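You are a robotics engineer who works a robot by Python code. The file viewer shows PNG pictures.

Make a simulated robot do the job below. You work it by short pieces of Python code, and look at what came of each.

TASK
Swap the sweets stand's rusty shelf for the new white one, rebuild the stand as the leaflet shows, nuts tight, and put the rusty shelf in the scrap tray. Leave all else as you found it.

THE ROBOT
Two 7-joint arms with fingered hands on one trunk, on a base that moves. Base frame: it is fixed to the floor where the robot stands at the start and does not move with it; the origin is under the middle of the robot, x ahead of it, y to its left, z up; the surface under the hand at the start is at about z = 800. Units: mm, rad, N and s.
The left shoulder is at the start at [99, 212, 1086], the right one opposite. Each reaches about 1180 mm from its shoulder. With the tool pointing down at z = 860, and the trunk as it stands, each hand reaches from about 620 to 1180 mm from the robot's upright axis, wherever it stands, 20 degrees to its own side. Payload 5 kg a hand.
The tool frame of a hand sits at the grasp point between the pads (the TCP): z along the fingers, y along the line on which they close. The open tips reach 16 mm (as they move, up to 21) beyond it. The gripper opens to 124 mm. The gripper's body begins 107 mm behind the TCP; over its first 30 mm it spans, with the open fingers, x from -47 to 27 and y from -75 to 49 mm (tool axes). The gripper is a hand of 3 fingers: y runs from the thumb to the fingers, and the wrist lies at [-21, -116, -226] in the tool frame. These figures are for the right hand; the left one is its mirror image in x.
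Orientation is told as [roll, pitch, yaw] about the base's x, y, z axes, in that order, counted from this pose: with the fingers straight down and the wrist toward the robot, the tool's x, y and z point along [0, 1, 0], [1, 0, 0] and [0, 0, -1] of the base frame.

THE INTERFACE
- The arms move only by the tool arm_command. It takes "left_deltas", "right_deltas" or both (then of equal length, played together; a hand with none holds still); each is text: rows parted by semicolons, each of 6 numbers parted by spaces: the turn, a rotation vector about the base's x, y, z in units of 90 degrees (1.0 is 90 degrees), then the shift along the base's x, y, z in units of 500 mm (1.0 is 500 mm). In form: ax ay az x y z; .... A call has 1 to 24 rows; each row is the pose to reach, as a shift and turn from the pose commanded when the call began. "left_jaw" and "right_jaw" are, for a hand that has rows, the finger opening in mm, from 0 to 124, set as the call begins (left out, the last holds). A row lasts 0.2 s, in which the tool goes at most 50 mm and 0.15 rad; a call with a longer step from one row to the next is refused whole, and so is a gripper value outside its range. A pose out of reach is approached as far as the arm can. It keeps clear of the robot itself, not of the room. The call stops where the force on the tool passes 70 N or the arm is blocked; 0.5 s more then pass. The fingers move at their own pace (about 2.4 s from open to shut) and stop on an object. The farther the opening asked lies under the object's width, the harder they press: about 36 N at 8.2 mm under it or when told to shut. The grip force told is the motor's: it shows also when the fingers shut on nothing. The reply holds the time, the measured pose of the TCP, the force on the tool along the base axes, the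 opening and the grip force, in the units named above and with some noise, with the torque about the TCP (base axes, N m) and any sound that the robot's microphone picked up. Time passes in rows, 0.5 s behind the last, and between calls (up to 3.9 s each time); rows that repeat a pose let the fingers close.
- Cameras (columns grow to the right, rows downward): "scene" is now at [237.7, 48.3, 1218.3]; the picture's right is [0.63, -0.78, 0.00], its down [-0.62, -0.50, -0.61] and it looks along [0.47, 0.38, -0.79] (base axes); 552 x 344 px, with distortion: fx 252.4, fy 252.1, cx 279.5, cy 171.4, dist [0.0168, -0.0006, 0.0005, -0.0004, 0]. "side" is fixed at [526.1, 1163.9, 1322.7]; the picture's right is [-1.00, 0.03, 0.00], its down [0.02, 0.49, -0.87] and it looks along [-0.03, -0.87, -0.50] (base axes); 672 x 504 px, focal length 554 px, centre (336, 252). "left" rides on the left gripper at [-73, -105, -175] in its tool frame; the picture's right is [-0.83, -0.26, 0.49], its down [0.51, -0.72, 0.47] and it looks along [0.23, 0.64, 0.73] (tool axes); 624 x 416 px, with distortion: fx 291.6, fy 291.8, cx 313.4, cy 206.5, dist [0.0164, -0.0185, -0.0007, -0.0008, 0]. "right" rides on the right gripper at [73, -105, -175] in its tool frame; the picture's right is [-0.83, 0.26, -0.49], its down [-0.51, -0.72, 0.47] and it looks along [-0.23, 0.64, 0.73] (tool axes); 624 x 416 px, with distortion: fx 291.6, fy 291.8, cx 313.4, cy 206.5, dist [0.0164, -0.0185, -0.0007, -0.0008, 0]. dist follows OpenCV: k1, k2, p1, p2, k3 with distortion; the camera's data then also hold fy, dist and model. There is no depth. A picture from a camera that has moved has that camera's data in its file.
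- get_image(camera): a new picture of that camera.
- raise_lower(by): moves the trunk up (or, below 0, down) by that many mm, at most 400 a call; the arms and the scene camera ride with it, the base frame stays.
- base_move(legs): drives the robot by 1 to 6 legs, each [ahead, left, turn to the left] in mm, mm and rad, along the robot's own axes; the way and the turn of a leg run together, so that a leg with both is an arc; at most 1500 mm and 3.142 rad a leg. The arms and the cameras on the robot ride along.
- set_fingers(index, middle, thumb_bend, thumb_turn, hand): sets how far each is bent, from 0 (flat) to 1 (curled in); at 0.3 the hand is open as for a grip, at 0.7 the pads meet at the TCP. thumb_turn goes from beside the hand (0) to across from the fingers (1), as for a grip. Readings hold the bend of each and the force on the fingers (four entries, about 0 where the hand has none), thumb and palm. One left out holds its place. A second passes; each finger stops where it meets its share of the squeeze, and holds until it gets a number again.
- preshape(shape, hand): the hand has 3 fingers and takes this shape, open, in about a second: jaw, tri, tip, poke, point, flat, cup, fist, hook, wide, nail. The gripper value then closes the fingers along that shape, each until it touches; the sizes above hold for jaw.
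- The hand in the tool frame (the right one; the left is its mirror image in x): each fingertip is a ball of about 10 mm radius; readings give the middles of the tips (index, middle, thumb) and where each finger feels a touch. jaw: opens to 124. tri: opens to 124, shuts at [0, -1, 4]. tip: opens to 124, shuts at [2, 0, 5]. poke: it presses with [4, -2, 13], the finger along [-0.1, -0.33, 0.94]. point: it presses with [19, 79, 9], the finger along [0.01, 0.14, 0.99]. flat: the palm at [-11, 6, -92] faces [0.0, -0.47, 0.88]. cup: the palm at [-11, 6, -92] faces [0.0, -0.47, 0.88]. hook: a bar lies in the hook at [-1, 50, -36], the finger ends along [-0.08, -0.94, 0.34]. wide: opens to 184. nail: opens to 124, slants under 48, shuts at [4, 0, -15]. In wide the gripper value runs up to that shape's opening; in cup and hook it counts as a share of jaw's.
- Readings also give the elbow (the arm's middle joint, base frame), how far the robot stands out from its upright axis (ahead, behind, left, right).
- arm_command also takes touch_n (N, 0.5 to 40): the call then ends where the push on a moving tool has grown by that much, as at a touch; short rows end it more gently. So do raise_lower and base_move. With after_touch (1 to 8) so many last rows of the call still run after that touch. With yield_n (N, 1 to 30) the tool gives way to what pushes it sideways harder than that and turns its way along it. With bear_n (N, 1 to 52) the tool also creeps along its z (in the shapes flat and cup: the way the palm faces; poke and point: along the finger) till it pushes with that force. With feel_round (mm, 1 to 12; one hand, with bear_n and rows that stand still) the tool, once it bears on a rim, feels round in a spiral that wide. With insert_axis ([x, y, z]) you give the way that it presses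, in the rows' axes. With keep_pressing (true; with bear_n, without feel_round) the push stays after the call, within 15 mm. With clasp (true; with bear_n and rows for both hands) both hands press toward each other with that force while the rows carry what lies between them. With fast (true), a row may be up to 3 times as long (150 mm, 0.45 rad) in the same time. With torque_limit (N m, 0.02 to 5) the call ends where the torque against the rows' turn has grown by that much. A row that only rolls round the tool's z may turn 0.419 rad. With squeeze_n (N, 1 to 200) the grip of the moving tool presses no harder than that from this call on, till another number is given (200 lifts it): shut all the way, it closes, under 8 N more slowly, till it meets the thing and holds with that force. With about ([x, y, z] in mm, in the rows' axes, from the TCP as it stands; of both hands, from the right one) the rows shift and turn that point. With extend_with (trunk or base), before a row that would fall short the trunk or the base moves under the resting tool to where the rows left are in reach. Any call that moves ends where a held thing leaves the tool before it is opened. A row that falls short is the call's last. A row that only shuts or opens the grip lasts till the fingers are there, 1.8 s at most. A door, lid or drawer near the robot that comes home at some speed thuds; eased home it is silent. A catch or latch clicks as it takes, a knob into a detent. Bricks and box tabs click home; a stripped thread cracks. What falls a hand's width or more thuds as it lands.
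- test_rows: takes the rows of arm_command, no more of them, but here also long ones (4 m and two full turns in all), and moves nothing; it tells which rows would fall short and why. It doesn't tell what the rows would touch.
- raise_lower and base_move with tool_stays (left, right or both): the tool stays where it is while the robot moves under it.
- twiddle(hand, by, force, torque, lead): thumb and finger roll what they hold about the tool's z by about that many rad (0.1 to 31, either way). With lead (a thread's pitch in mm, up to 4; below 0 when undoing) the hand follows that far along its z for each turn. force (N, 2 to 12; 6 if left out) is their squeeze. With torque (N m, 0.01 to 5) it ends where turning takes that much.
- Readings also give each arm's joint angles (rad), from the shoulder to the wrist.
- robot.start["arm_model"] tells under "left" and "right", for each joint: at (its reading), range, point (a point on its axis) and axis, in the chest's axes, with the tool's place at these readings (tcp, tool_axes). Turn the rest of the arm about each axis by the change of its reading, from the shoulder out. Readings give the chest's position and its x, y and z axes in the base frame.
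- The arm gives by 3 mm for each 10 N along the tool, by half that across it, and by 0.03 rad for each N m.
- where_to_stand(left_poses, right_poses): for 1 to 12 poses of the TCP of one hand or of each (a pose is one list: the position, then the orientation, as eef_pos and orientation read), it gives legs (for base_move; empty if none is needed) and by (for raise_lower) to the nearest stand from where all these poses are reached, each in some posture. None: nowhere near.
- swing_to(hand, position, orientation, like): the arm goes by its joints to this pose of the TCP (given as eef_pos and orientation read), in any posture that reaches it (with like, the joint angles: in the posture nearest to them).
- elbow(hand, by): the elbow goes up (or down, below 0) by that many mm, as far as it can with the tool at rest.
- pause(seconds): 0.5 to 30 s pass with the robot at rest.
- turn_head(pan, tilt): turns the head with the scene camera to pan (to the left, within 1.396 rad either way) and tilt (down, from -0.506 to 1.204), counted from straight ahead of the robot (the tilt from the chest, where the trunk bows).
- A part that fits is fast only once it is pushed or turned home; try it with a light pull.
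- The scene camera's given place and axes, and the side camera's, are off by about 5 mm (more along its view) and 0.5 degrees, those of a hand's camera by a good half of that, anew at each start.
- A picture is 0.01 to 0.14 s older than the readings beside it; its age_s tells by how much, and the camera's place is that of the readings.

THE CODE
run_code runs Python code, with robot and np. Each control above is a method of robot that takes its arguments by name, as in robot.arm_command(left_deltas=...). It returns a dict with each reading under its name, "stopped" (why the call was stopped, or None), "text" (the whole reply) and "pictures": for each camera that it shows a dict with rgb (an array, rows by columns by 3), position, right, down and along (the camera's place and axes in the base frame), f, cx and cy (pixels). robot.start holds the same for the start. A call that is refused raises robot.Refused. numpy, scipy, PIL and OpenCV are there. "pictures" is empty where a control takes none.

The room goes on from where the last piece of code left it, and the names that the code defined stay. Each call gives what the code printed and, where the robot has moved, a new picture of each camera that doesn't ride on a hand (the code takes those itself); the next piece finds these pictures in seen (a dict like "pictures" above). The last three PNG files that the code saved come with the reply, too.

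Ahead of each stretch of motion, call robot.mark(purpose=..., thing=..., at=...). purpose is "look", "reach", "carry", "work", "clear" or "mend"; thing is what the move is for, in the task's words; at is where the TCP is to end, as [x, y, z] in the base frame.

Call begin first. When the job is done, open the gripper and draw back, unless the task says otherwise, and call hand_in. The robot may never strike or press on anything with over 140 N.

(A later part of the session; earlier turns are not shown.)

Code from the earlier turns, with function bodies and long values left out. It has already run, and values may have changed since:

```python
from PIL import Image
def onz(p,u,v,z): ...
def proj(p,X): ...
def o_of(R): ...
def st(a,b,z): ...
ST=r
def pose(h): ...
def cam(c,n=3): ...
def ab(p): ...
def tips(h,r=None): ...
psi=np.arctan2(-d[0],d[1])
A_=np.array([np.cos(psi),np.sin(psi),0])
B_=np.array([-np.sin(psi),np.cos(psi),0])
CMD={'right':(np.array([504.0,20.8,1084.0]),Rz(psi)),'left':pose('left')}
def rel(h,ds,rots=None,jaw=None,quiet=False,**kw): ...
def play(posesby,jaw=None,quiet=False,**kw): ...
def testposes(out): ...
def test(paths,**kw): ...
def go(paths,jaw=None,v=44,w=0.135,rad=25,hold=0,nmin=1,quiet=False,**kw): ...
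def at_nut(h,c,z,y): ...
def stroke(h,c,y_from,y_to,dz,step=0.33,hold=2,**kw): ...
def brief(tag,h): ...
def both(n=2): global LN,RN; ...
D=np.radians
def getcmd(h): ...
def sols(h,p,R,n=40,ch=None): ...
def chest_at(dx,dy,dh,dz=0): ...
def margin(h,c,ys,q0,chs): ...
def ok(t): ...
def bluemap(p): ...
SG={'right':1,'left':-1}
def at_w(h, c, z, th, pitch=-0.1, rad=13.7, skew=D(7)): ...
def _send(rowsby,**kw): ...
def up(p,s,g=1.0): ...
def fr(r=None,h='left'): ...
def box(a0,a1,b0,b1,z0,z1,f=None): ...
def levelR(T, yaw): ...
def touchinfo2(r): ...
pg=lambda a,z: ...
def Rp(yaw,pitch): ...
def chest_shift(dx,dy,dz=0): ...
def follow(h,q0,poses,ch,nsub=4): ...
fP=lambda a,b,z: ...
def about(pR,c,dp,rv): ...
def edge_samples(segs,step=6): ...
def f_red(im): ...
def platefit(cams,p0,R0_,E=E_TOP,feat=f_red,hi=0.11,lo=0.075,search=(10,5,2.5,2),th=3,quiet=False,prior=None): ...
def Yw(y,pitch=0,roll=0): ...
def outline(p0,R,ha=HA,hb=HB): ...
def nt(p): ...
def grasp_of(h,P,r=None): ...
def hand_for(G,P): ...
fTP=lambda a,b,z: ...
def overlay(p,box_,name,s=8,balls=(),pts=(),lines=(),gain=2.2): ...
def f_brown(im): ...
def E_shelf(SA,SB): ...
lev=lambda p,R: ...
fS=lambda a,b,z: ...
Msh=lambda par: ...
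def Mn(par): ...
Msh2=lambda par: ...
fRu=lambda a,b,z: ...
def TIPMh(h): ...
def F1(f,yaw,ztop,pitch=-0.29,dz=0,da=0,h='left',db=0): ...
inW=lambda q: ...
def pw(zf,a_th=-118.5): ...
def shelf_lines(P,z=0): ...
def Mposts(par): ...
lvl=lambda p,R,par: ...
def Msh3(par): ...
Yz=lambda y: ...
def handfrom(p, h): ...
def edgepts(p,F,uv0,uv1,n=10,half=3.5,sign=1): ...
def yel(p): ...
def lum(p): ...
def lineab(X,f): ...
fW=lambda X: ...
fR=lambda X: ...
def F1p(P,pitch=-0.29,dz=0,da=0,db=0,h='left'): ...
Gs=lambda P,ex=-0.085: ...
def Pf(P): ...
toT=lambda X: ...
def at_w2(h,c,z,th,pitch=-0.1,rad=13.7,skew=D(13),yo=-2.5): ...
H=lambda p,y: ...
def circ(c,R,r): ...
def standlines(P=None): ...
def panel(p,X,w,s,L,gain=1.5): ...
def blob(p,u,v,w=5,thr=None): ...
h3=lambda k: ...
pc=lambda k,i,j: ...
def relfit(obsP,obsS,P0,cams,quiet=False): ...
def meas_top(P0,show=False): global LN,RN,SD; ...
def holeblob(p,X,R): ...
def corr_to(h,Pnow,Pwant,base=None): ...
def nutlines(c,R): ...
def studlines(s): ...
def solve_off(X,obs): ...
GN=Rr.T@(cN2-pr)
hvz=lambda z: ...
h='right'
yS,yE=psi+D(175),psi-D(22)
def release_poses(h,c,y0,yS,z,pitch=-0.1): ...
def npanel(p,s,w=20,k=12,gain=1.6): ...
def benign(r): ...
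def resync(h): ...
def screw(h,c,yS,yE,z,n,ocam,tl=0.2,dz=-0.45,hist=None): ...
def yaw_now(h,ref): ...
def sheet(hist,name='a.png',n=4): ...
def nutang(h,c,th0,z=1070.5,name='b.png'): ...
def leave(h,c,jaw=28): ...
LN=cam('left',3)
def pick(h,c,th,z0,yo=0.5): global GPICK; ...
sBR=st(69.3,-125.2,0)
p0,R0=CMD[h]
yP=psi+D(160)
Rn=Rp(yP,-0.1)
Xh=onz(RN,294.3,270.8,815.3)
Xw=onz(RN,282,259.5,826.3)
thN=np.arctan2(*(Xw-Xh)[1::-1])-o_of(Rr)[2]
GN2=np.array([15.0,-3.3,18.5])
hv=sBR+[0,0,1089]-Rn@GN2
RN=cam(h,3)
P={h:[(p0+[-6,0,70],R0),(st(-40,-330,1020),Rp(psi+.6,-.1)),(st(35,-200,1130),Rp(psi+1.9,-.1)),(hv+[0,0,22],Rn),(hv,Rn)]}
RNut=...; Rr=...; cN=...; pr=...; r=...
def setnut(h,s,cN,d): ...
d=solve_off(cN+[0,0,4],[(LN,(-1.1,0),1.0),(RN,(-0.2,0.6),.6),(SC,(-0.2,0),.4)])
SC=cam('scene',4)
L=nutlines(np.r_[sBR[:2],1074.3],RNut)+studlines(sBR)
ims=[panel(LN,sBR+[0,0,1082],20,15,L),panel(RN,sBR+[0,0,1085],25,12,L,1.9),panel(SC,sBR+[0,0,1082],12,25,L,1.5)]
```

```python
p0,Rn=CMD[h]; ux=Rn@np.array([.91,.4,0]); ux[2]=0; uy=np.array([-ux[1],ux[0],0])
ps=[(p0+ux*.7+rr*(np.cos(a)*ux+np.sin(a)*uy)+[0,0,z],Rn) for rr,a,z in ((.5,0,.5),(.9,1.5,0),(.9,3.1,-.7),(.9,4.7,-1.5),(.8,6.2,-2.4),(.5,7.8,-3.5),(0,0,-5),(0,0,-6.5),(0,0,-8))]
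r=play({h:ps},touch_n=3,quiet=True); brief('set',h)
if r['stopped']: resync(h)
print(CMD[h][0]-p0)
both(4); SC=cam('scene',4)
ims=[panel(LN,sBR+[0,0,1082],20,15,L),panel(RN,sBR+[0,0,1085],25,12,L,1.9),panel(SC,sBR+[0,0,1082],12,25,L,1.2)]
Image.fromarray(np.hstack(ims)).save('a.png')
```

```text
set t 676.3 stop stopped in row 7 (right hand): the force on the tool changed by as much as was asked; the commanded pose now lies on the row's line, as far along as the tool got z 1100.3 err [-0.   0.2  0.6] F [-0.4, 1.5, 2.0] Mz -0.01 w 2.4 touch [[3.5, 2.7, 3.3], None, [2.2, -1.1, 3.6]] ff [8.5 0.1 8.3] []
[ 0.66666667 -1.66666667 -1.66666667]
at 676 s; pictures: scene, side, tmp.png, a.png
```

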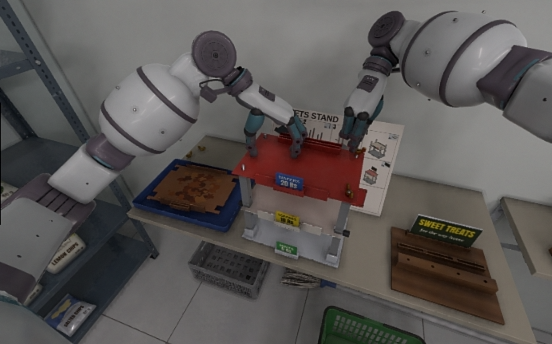

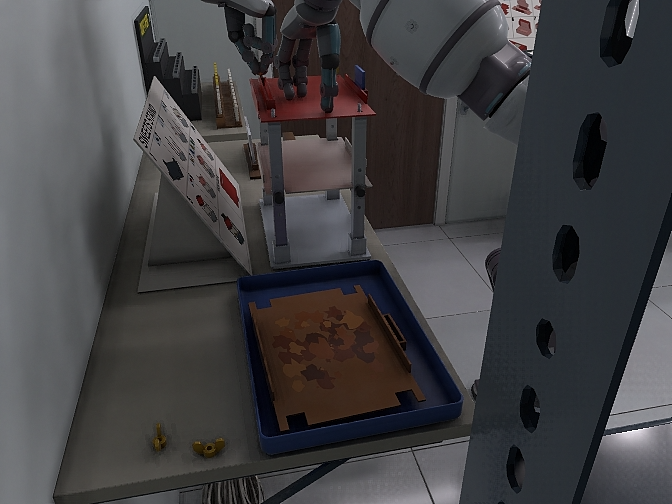

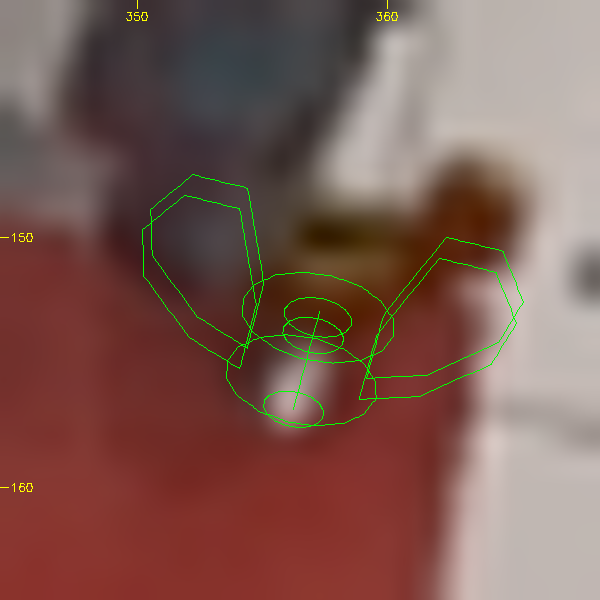

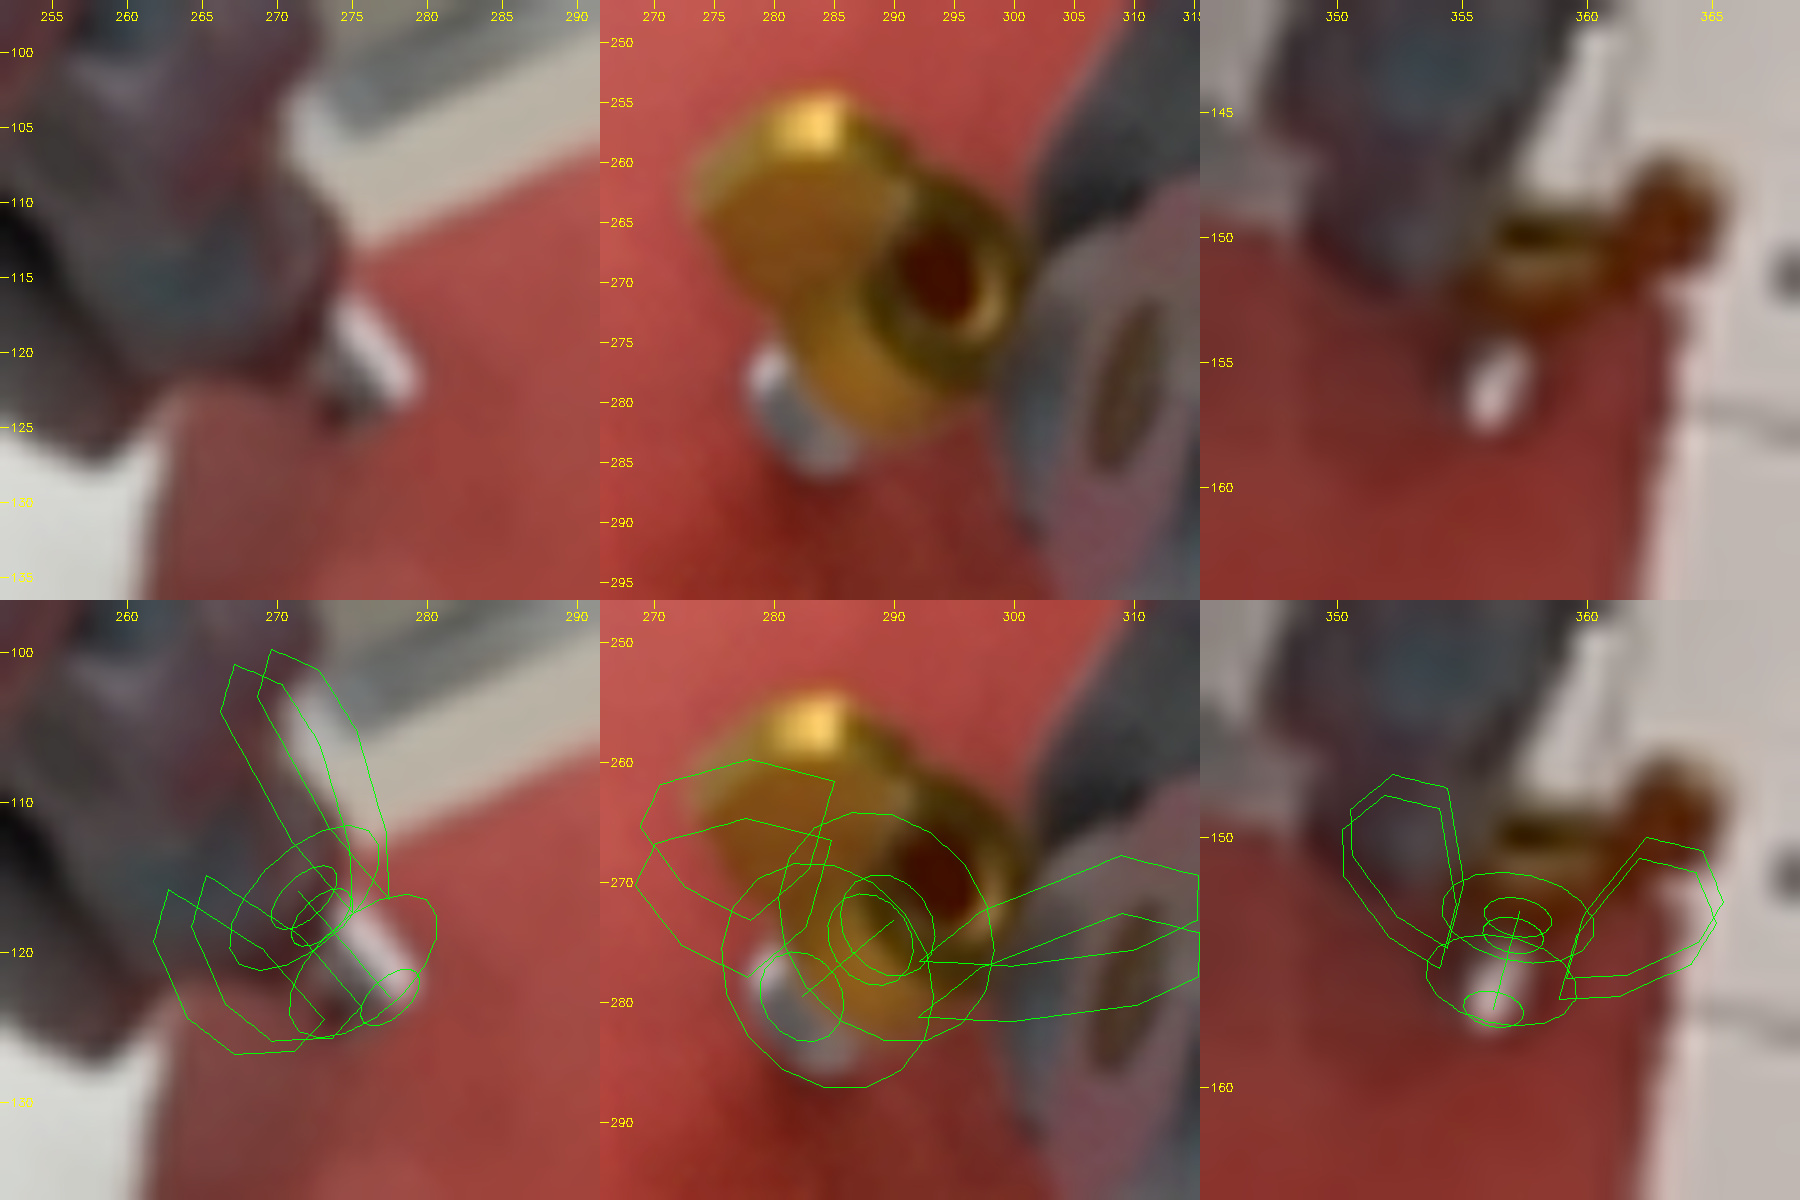

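```python
def solve_dirs(X,obs,pz=None):
    A=[];b=[]
    for p,n_,d,sg in obs:
        J=np.array([(proj(p,X+e)[0]-proj(p,X)[0]) for e in np.eye(3)]).T; A.append(np.array(n_)@J/sg); b.append(d/sg)
    if pz: A.append(np.array([0,0,1])/pz[1]); b.append(pz[0]/pz[1])
    A=np.array(A); b=np.array(b); x=np.linalg.lstsq(A,b,rcond=None)[0]
    print('off',x.round(1),'sd',np.sqrt(np.diag(np.linalg.inv(A.T@A))).round(2),'res',(A@x-b).round(1)); return x
e=solve_dirs(sBR+[0,0,1083],[(RN,(1,0),.3,.7),(RN,(0,1),1.6,.7),(SC,(1,0),.9,.35),(SC,(0,1),-.6,.6),(LN,(.78,-.62),-2.0,.8)],pz=(-.7,.7))
SD=cam('side',5); Image.fromarray(panel(SD,sBR+[0,0,1085],15,20,studlines(sBR),1.6)).save('a.png')
Image.fromarray(np.hstack([panel(LN,sBR+[0,0,1085],12,25,studlines(sBR)+nutlines(sBR+[0,0,1082.3],RNut),2.6),panel(RN,sBR+[0,0,1088],20,15,studlines(sBR)+nutlines(sBR+[0,0,1082.3],RNut),1.9)])).save('b.png')
```

```text
off [ 1.9 -0.2  0.3] sd [0.55 0.48 0.57] res [-0.9  0.8 -1.7  0.2  1.1  1.4]
at 676 s; pictures: a.png, tmp.png, b.png
```

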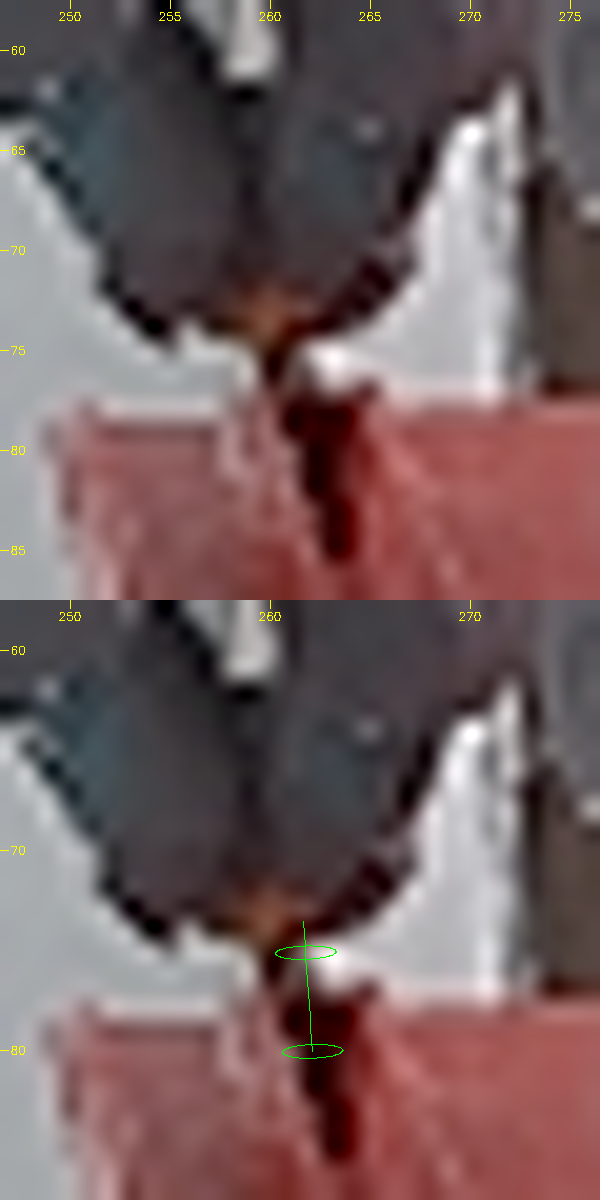

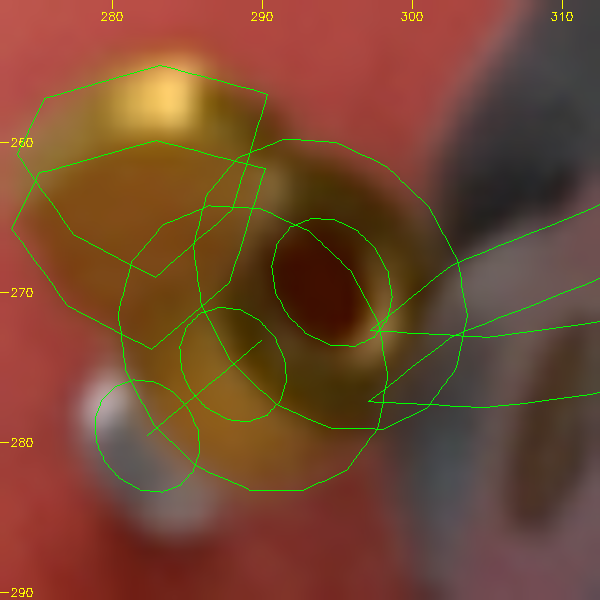

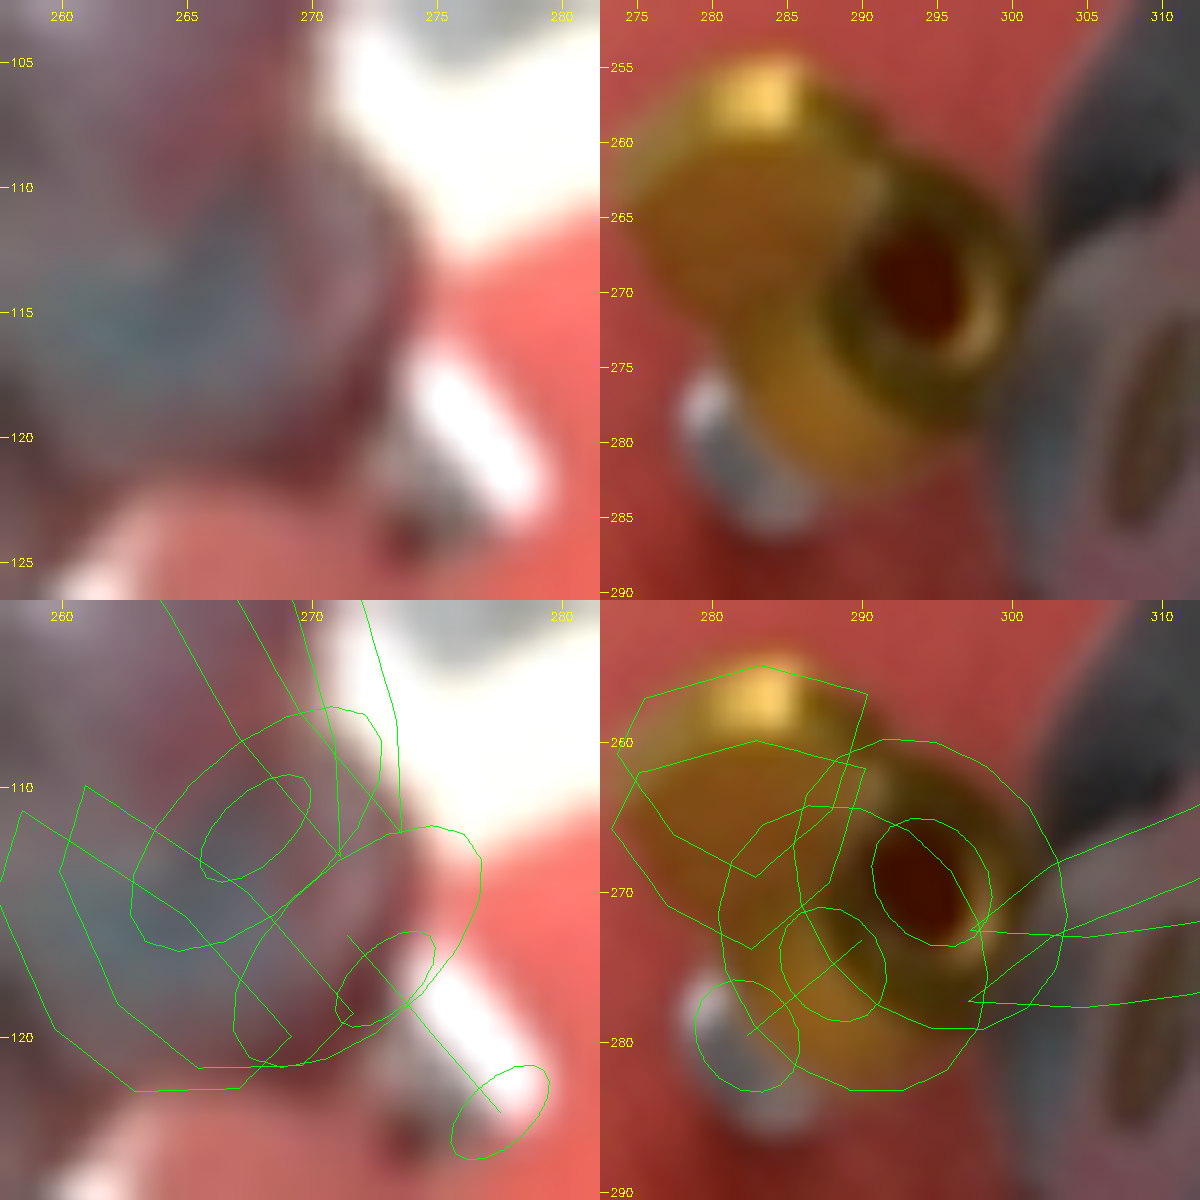

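```python
p0,Rn=CMD[h]; sh=-2.4*A_+0.9*B_
ps=[(p0+sh*f+[0,0,z],Rn) for f,z in ((.2,2),(.8,2.5),(1,1.5),(1,0),(1,-2),(1,-4),(1,-6),(1,-7.5),(1,-9))]
r=play({h:ps},touch_n=2.5,quiet=True); brief('set',h)
if r['stopped']: resync(h)
print(CMD[h][0]-p0)
both(4); SC=cam('scene',4); SD=cam('side',4)
ims=[panel(LN,sBR+[0,0,1082],20,15,L),panel(RN,sBR+[0,0,1085],25,12,L,1.9),panel(SC,sBR+[0,0,1082],12,25,L,1.2)]
Image.fromarray(np.hstack(ims)).save('a.png')
```

```text
set t 677.9 stop stopped in row 6 (right hand): the force on the tool changed by as much as was asked; the commanded pose now lies on the row's line, as far along as the tool got z 1098.6 err [0.  0.1 0. ] F [0.2, 0.8, 0.0] Mz 0.0 w 2.4 touch [[3.1, 3.1, 3.0], None, [2.3, -1.2, 3.2]] ff [8.5 0.  8.3] []
[-2.6747893   0.95673633  1.00537539]
at 678 s; pictures: scene, side, tmp.png, a.png
```

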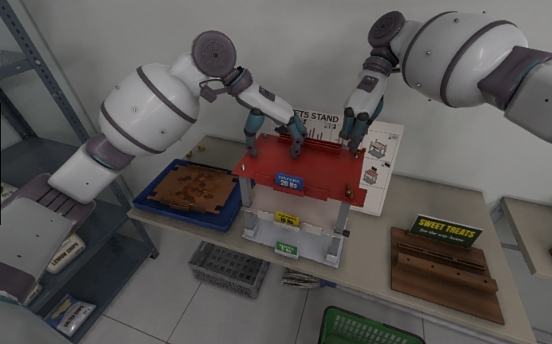

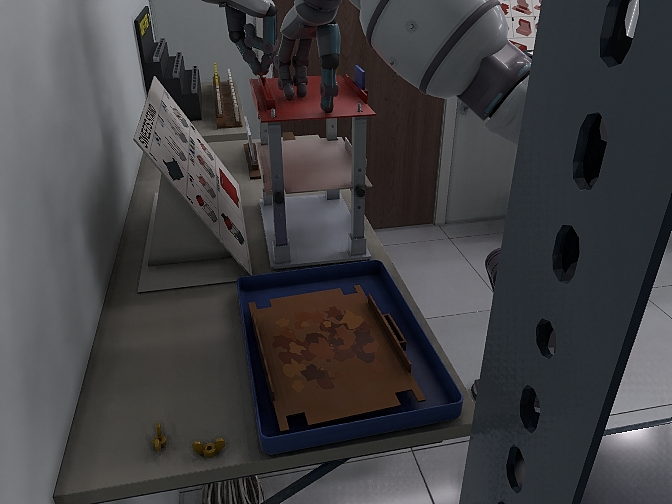

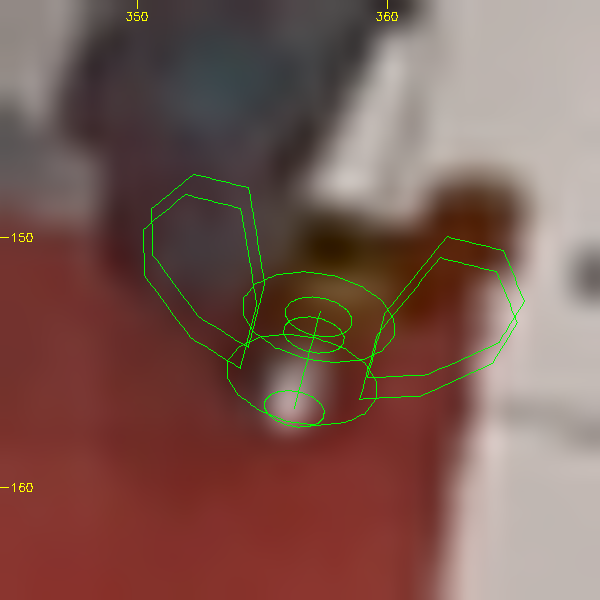

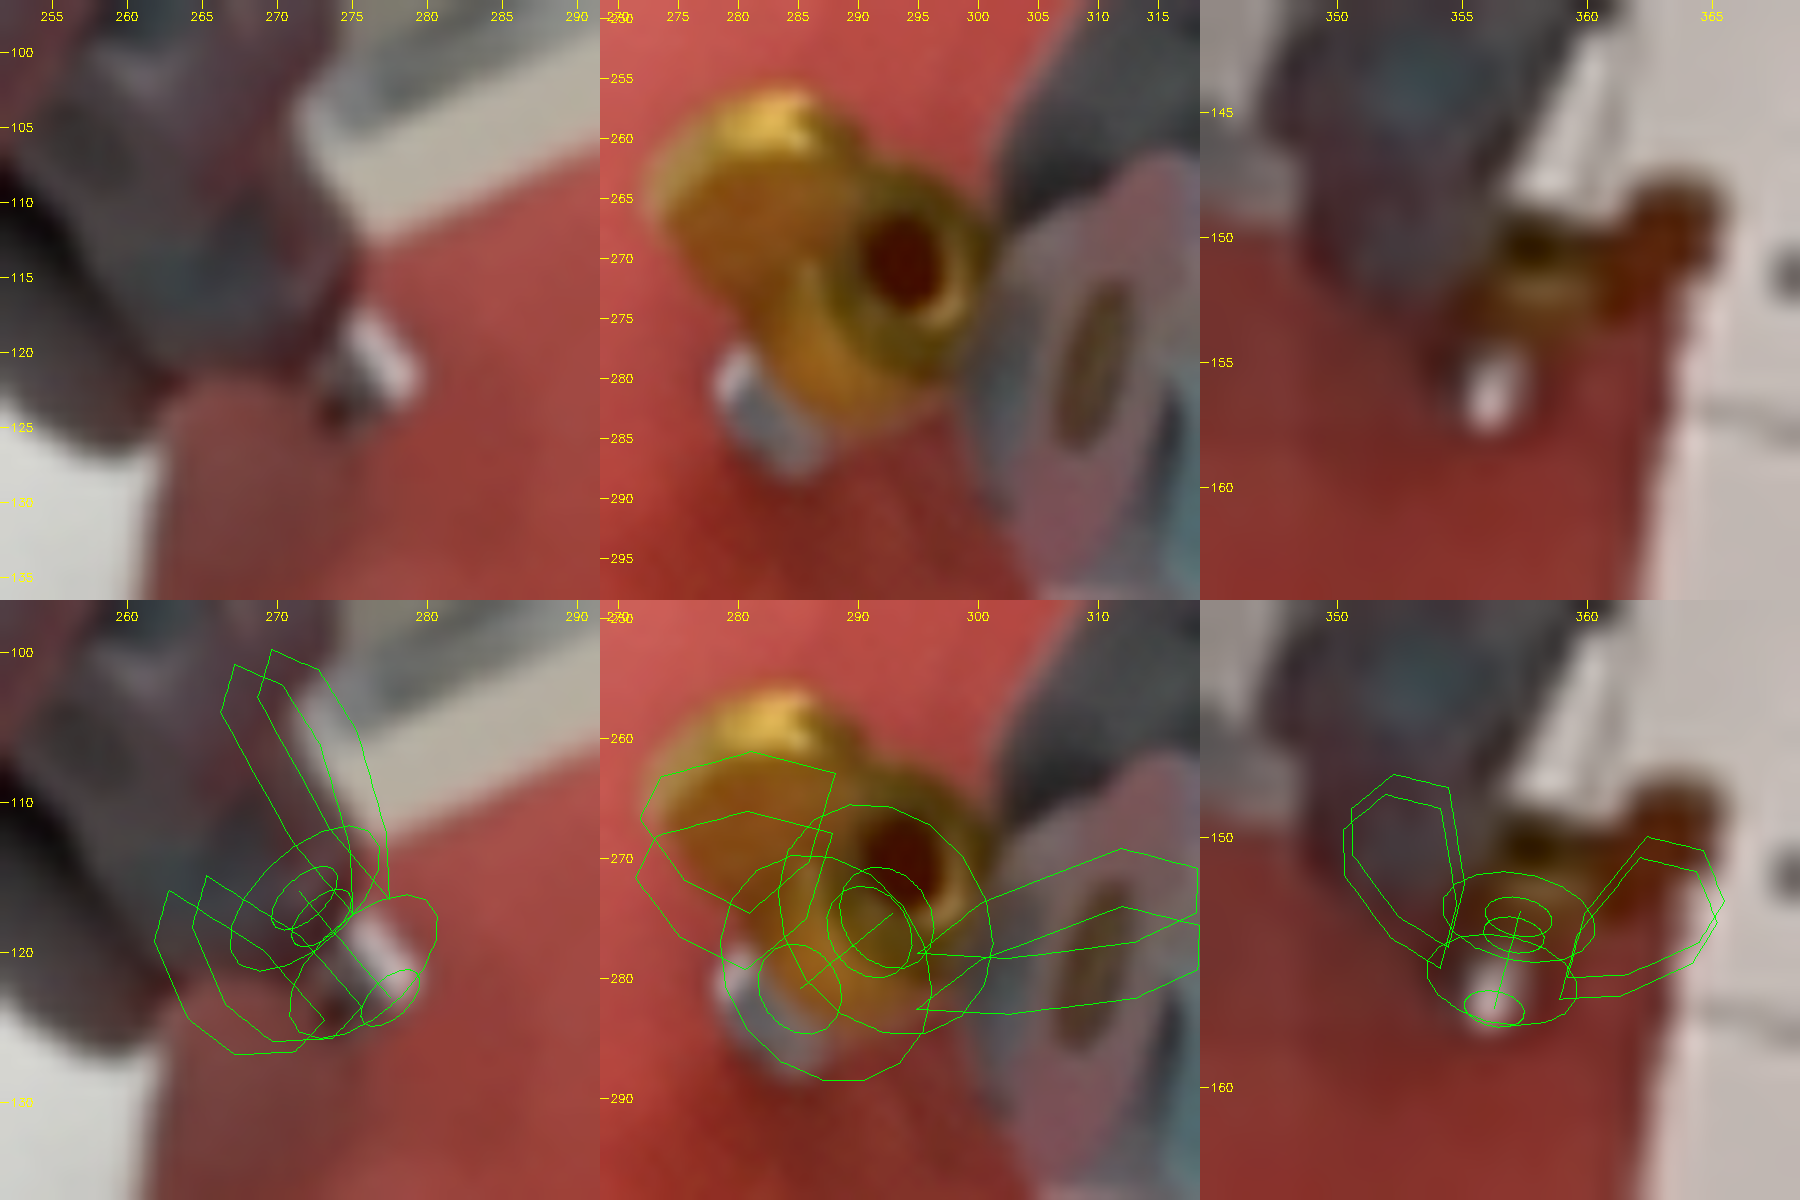

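```python
p0,Rn=CMD[h]; cA=p0+Rn@np.array([14.3,-2.5,18.5]); ps=[]
for k in range(1,13):
    f=k/12; rr=1.3*np.sin(np.pi*f)**.7; a=1.6+2*np.pi*1.5*f
    ps.append(about((p0,Rn),cA,[rr*np.cos(a)-.3*min(1,3*f),rr*np.sin(a)+.8*min(1,3*f),0],[0,0,-D(24)*f]))
r=play({h:ps},bear_n=1.6,quiet=True); brief('twist',h); print(touchinfo2(r))
CMD[h]=(getcmd(h),ps[-1][1]); print(CMD[h][0]-p0)
both(4); SC=cam('scene',4); SD=cam('side',4)
L=nutlines(np.r_[sBR[:2],1074.3],Yz(yP+thN-D(24)))+studlines(sBR)
ims=[panel(LN,sBR+[0,0,1082],20,15,L),panel(RN,sBR+[0,0,1085],25,12,L,1.9),panel(SC,sBR+[0,0,1082],12,25,L,1.2)]
Image.fromarray(np.hstack(ims)).save('a.png')
```

```text
twist t 680.8 stop None z 1092.2 err [ 0.  -0.1 -0. ] F [0.2, -0.7, -0.1] Mz 0.01 w 2.4 touch [[2.5, 2.8, 3.5], None, [2.2, -1.1, 3.0]] ff [8.  0.1 8.1] []
["right joints allow a turn about the tool's z of: [4.712, -1.396]"]
[ 5.02969923 -2.1640907  -6.56674159]
at 681 s; pictures: scene, side, tmp.png, a.png
```

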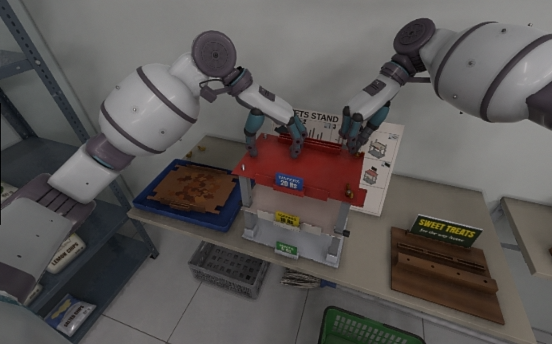

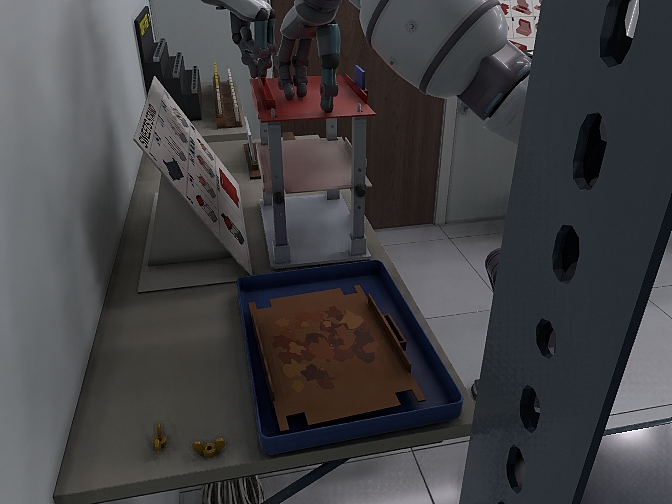

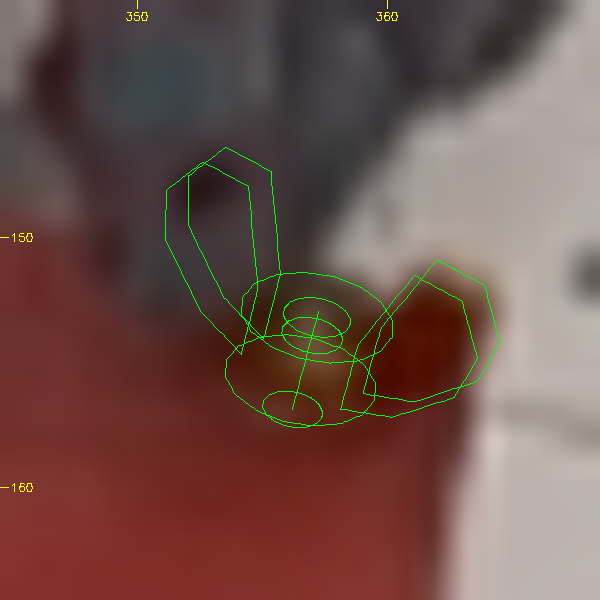

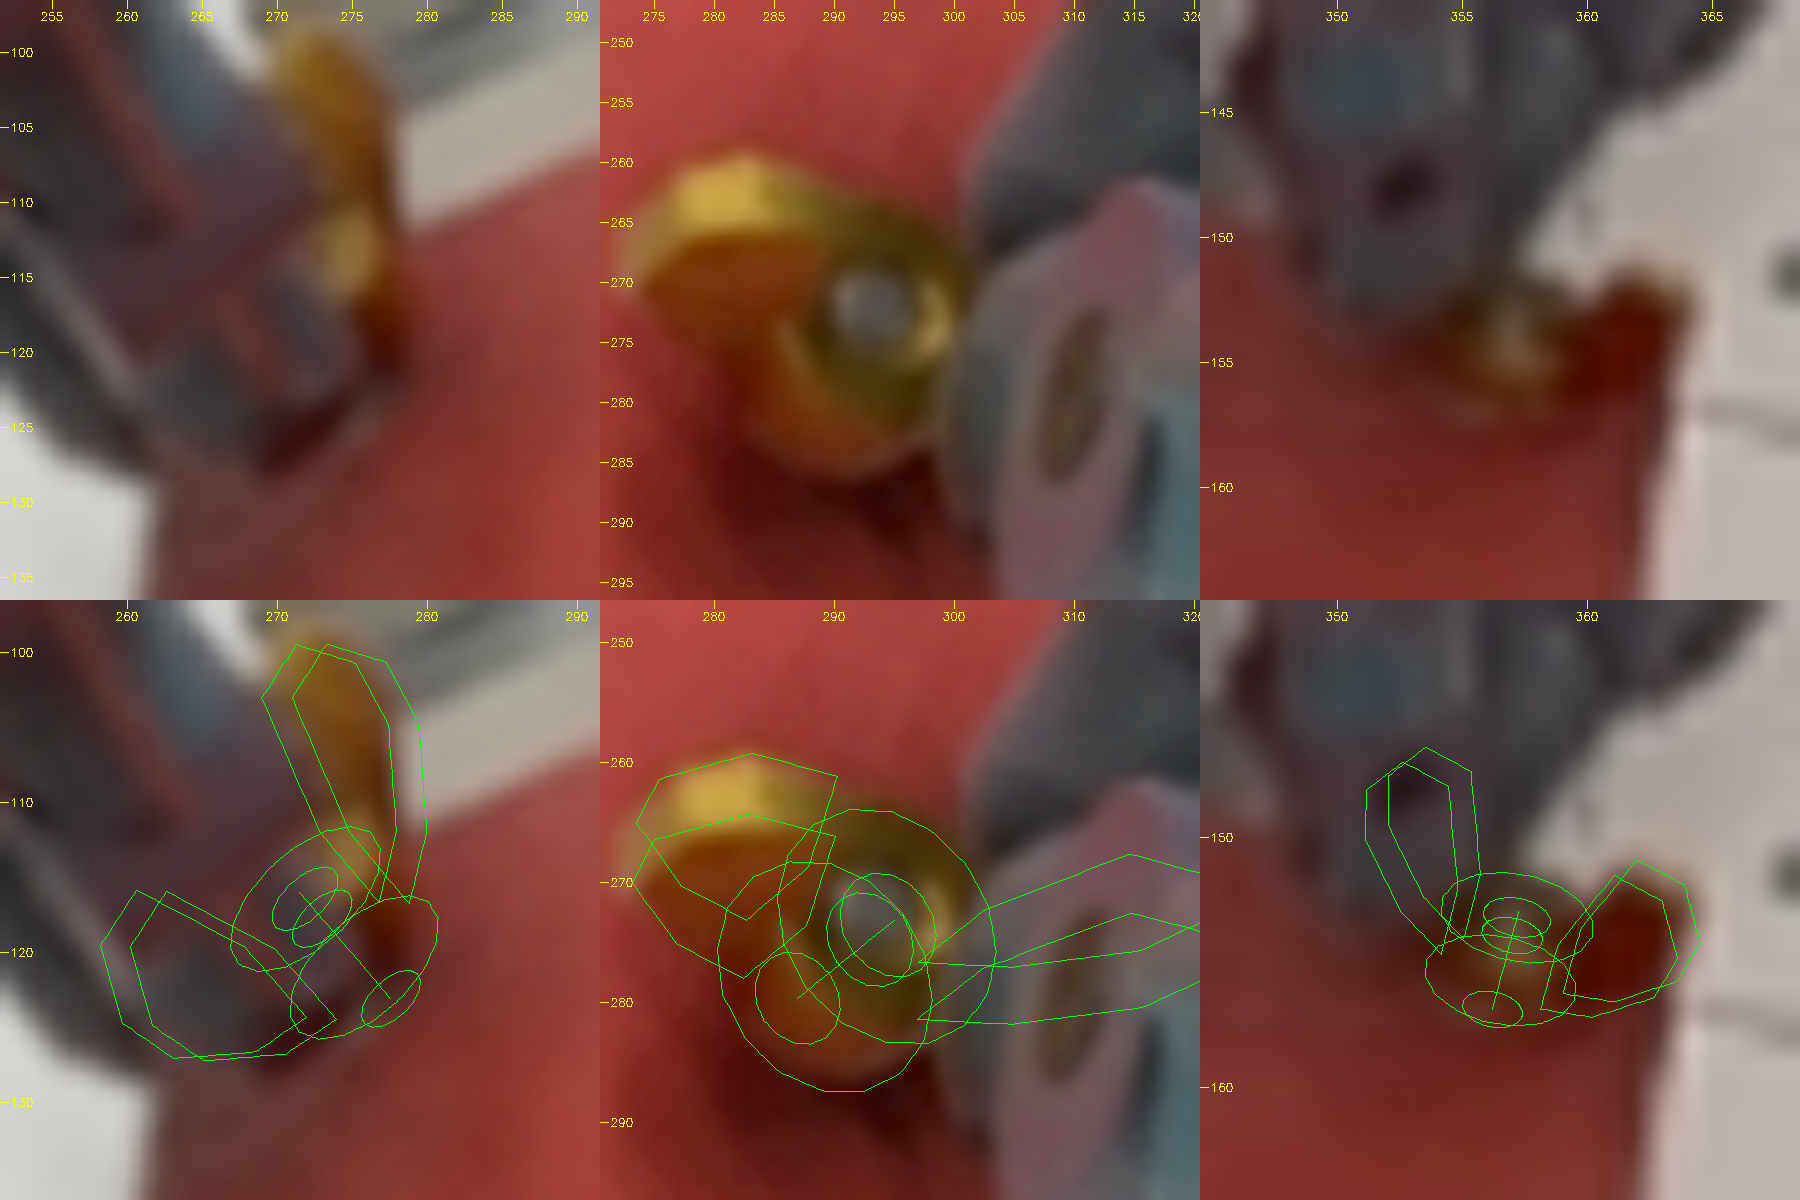

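```python
def recentre(h,c,z=1093.5,pitch=-0.1):
    p0,R0=CMD[h]; y0=yaw_now(h,psi+SG[h]*1.3); q,_=at_nut(h,c,z,y0)
    ps=[(p0,R0),(p0+[0,0,.5],R0)]+[(p0*(1-f)+q*f+[0,0,1.5*np.sin(np.pi*f)],Rp(y0,pitch*(1-f))) for f in (.3,.7,1)]
    r=play({h:ps},jaw={h:26},quiet=True); brief('centre',h); return y0
cS=sBR.copy()
robot.mark(purpose='work',thing='back right wing nut',at=list(at_nut(h,cS,1089.5,yE)[0].round(1)))
y0=recentre(h,cS); z=1093.5
t1=testposes({h:[at_nut(h,cS,z,y) for y in np.linspace(y0,yE,8)]+[at_nut(h,cS,z+25,y) for y in np.linspace(yE,yS,10)]+[at_nut(h,cS,1089.5,yS)]})
if ok(t1) and not ST['stopped']:
    hist=[npanel(cam('left',3),cS)]
    r=stroke(h,cS,y0,yE,-0.3,step=0.3,hold=0,torque_limit=0.15,jaw={h:21}); brief('turn 0',h); z-=0.3
    if r['stopped']: resync(h)
    hist.append(npanel(cam('left',3),cS))
    if benign(r):
        z,why=screw(h,cS,yS,yE,z,9,'left',hist=hist,tl=0.15); print(z,why)
    sheet(hist)
```

```text
centre t 683.6 stop None z 1095.2 err [-0.7  1.1  1.7] F [0.0, 0.5, 0.1] Mz 0.01 w 27.0 touch None ff [0.  0.1 0. ] []
['every row is in reach']
turn 0 t 686.4 stop None z 1094.0 err [-0.3  0.8  0.8] F [-0.6, -0.4, 0.3] Mz 0.05 w 20.7 touch [[-2.1, 9.5, 6.3], None, [7.4, -9.6, 2.3]] ff [2.5 0.  2.1] []
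turn yaw -22 t 693.5 stop None z 1092.1 err [ 0.2  2.3 -0.7] F [-0.5, -0.6, -0.2] Mz 0.0 w 22.4 touch [[-5.9, 15.4, 4.7], None, [6.3, -13.9, 3.6]] ff [0.6 0.  1.5] []
turn yaw -22 t 700.6 stop None z 1092.8 err [-0.2  0.9  0.5] F [-1.1, 0.2, -0.1] Mz 0.0 w 20.1 touch [[-5.0, 13.5, 4.1], None, [7.2, -15.0, 3.5]] ff [0.9 0.1 1.3] []
turn yaw -22 t 707.7 stop None z 1092.5 err [0.6 1.5 0.7] F [0.7, -0.7, 0.0] Mz 0.04 w 16.3 touch [[-5.4, 15.3, 4.5], None, [7.2, -12.9, 3.4]] ff [1.  0.  1.1] []
turn yaw -22 t 714.9 stop None z 1092.1 err [-0.5  0.6  0.7] F [-0.7, 0.7, -0.4] Mz 0.03 w 22.2 touch [[-5.1, 16.0, 5.3], None, [7.2, -13.6, 3.6]] ff [1.1 0.1 1.3] []
turn yaw -22 t 721.9 stop None z 1090.4 err [-0.4  0.4 -0.5] F [0.6, 0.7, 0.0] Mz 0.06 w 16.5 touch [[-4.1, 12.9, 5.7], None, [8.4, -14.5, 3.9]] ff [2.3 0.  0.5] []
turn yaw -22 t 728.8 stop None z 1091.5 err [-1.2  2.   1. ] F [-0.7, 1.0, 1.1] Mz 0.01 w 11.1 touch [[-4.4, 10.9, 1.7], None, [7.6, -10.4, 3.6]] ff [1.7 0.  0.4] []
turn yaw -22 t 735.9 stop None z 1090.2 err [-1.7 -0.7  0.2] F [0.8, 1.6, -1.1] Mz 0.07 w 19.5 touch [[-4.0, 14.9, 4.8], None, [8.0, -14.3, 3.8]] ff [2.  0.  0.6] []
turn yaw 21 t 742.7 stop stopped in row 10 (right hand): the torque grew by the amount asked; the commanded pose is now the measured one z 1089.9 err [ 0.1  0.1 -0.2] F [0.6, 0.8, -0.6] Mz 0.15 w 19.8 touch [[-4.2, 15.7, 4.7], None, [1.6, -16.8, 2.4]] ff [6.  0.  4.7] []
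1089.5999999999997 torque
at 743 s; pictures: scene, side, tmp.png, a.png
```

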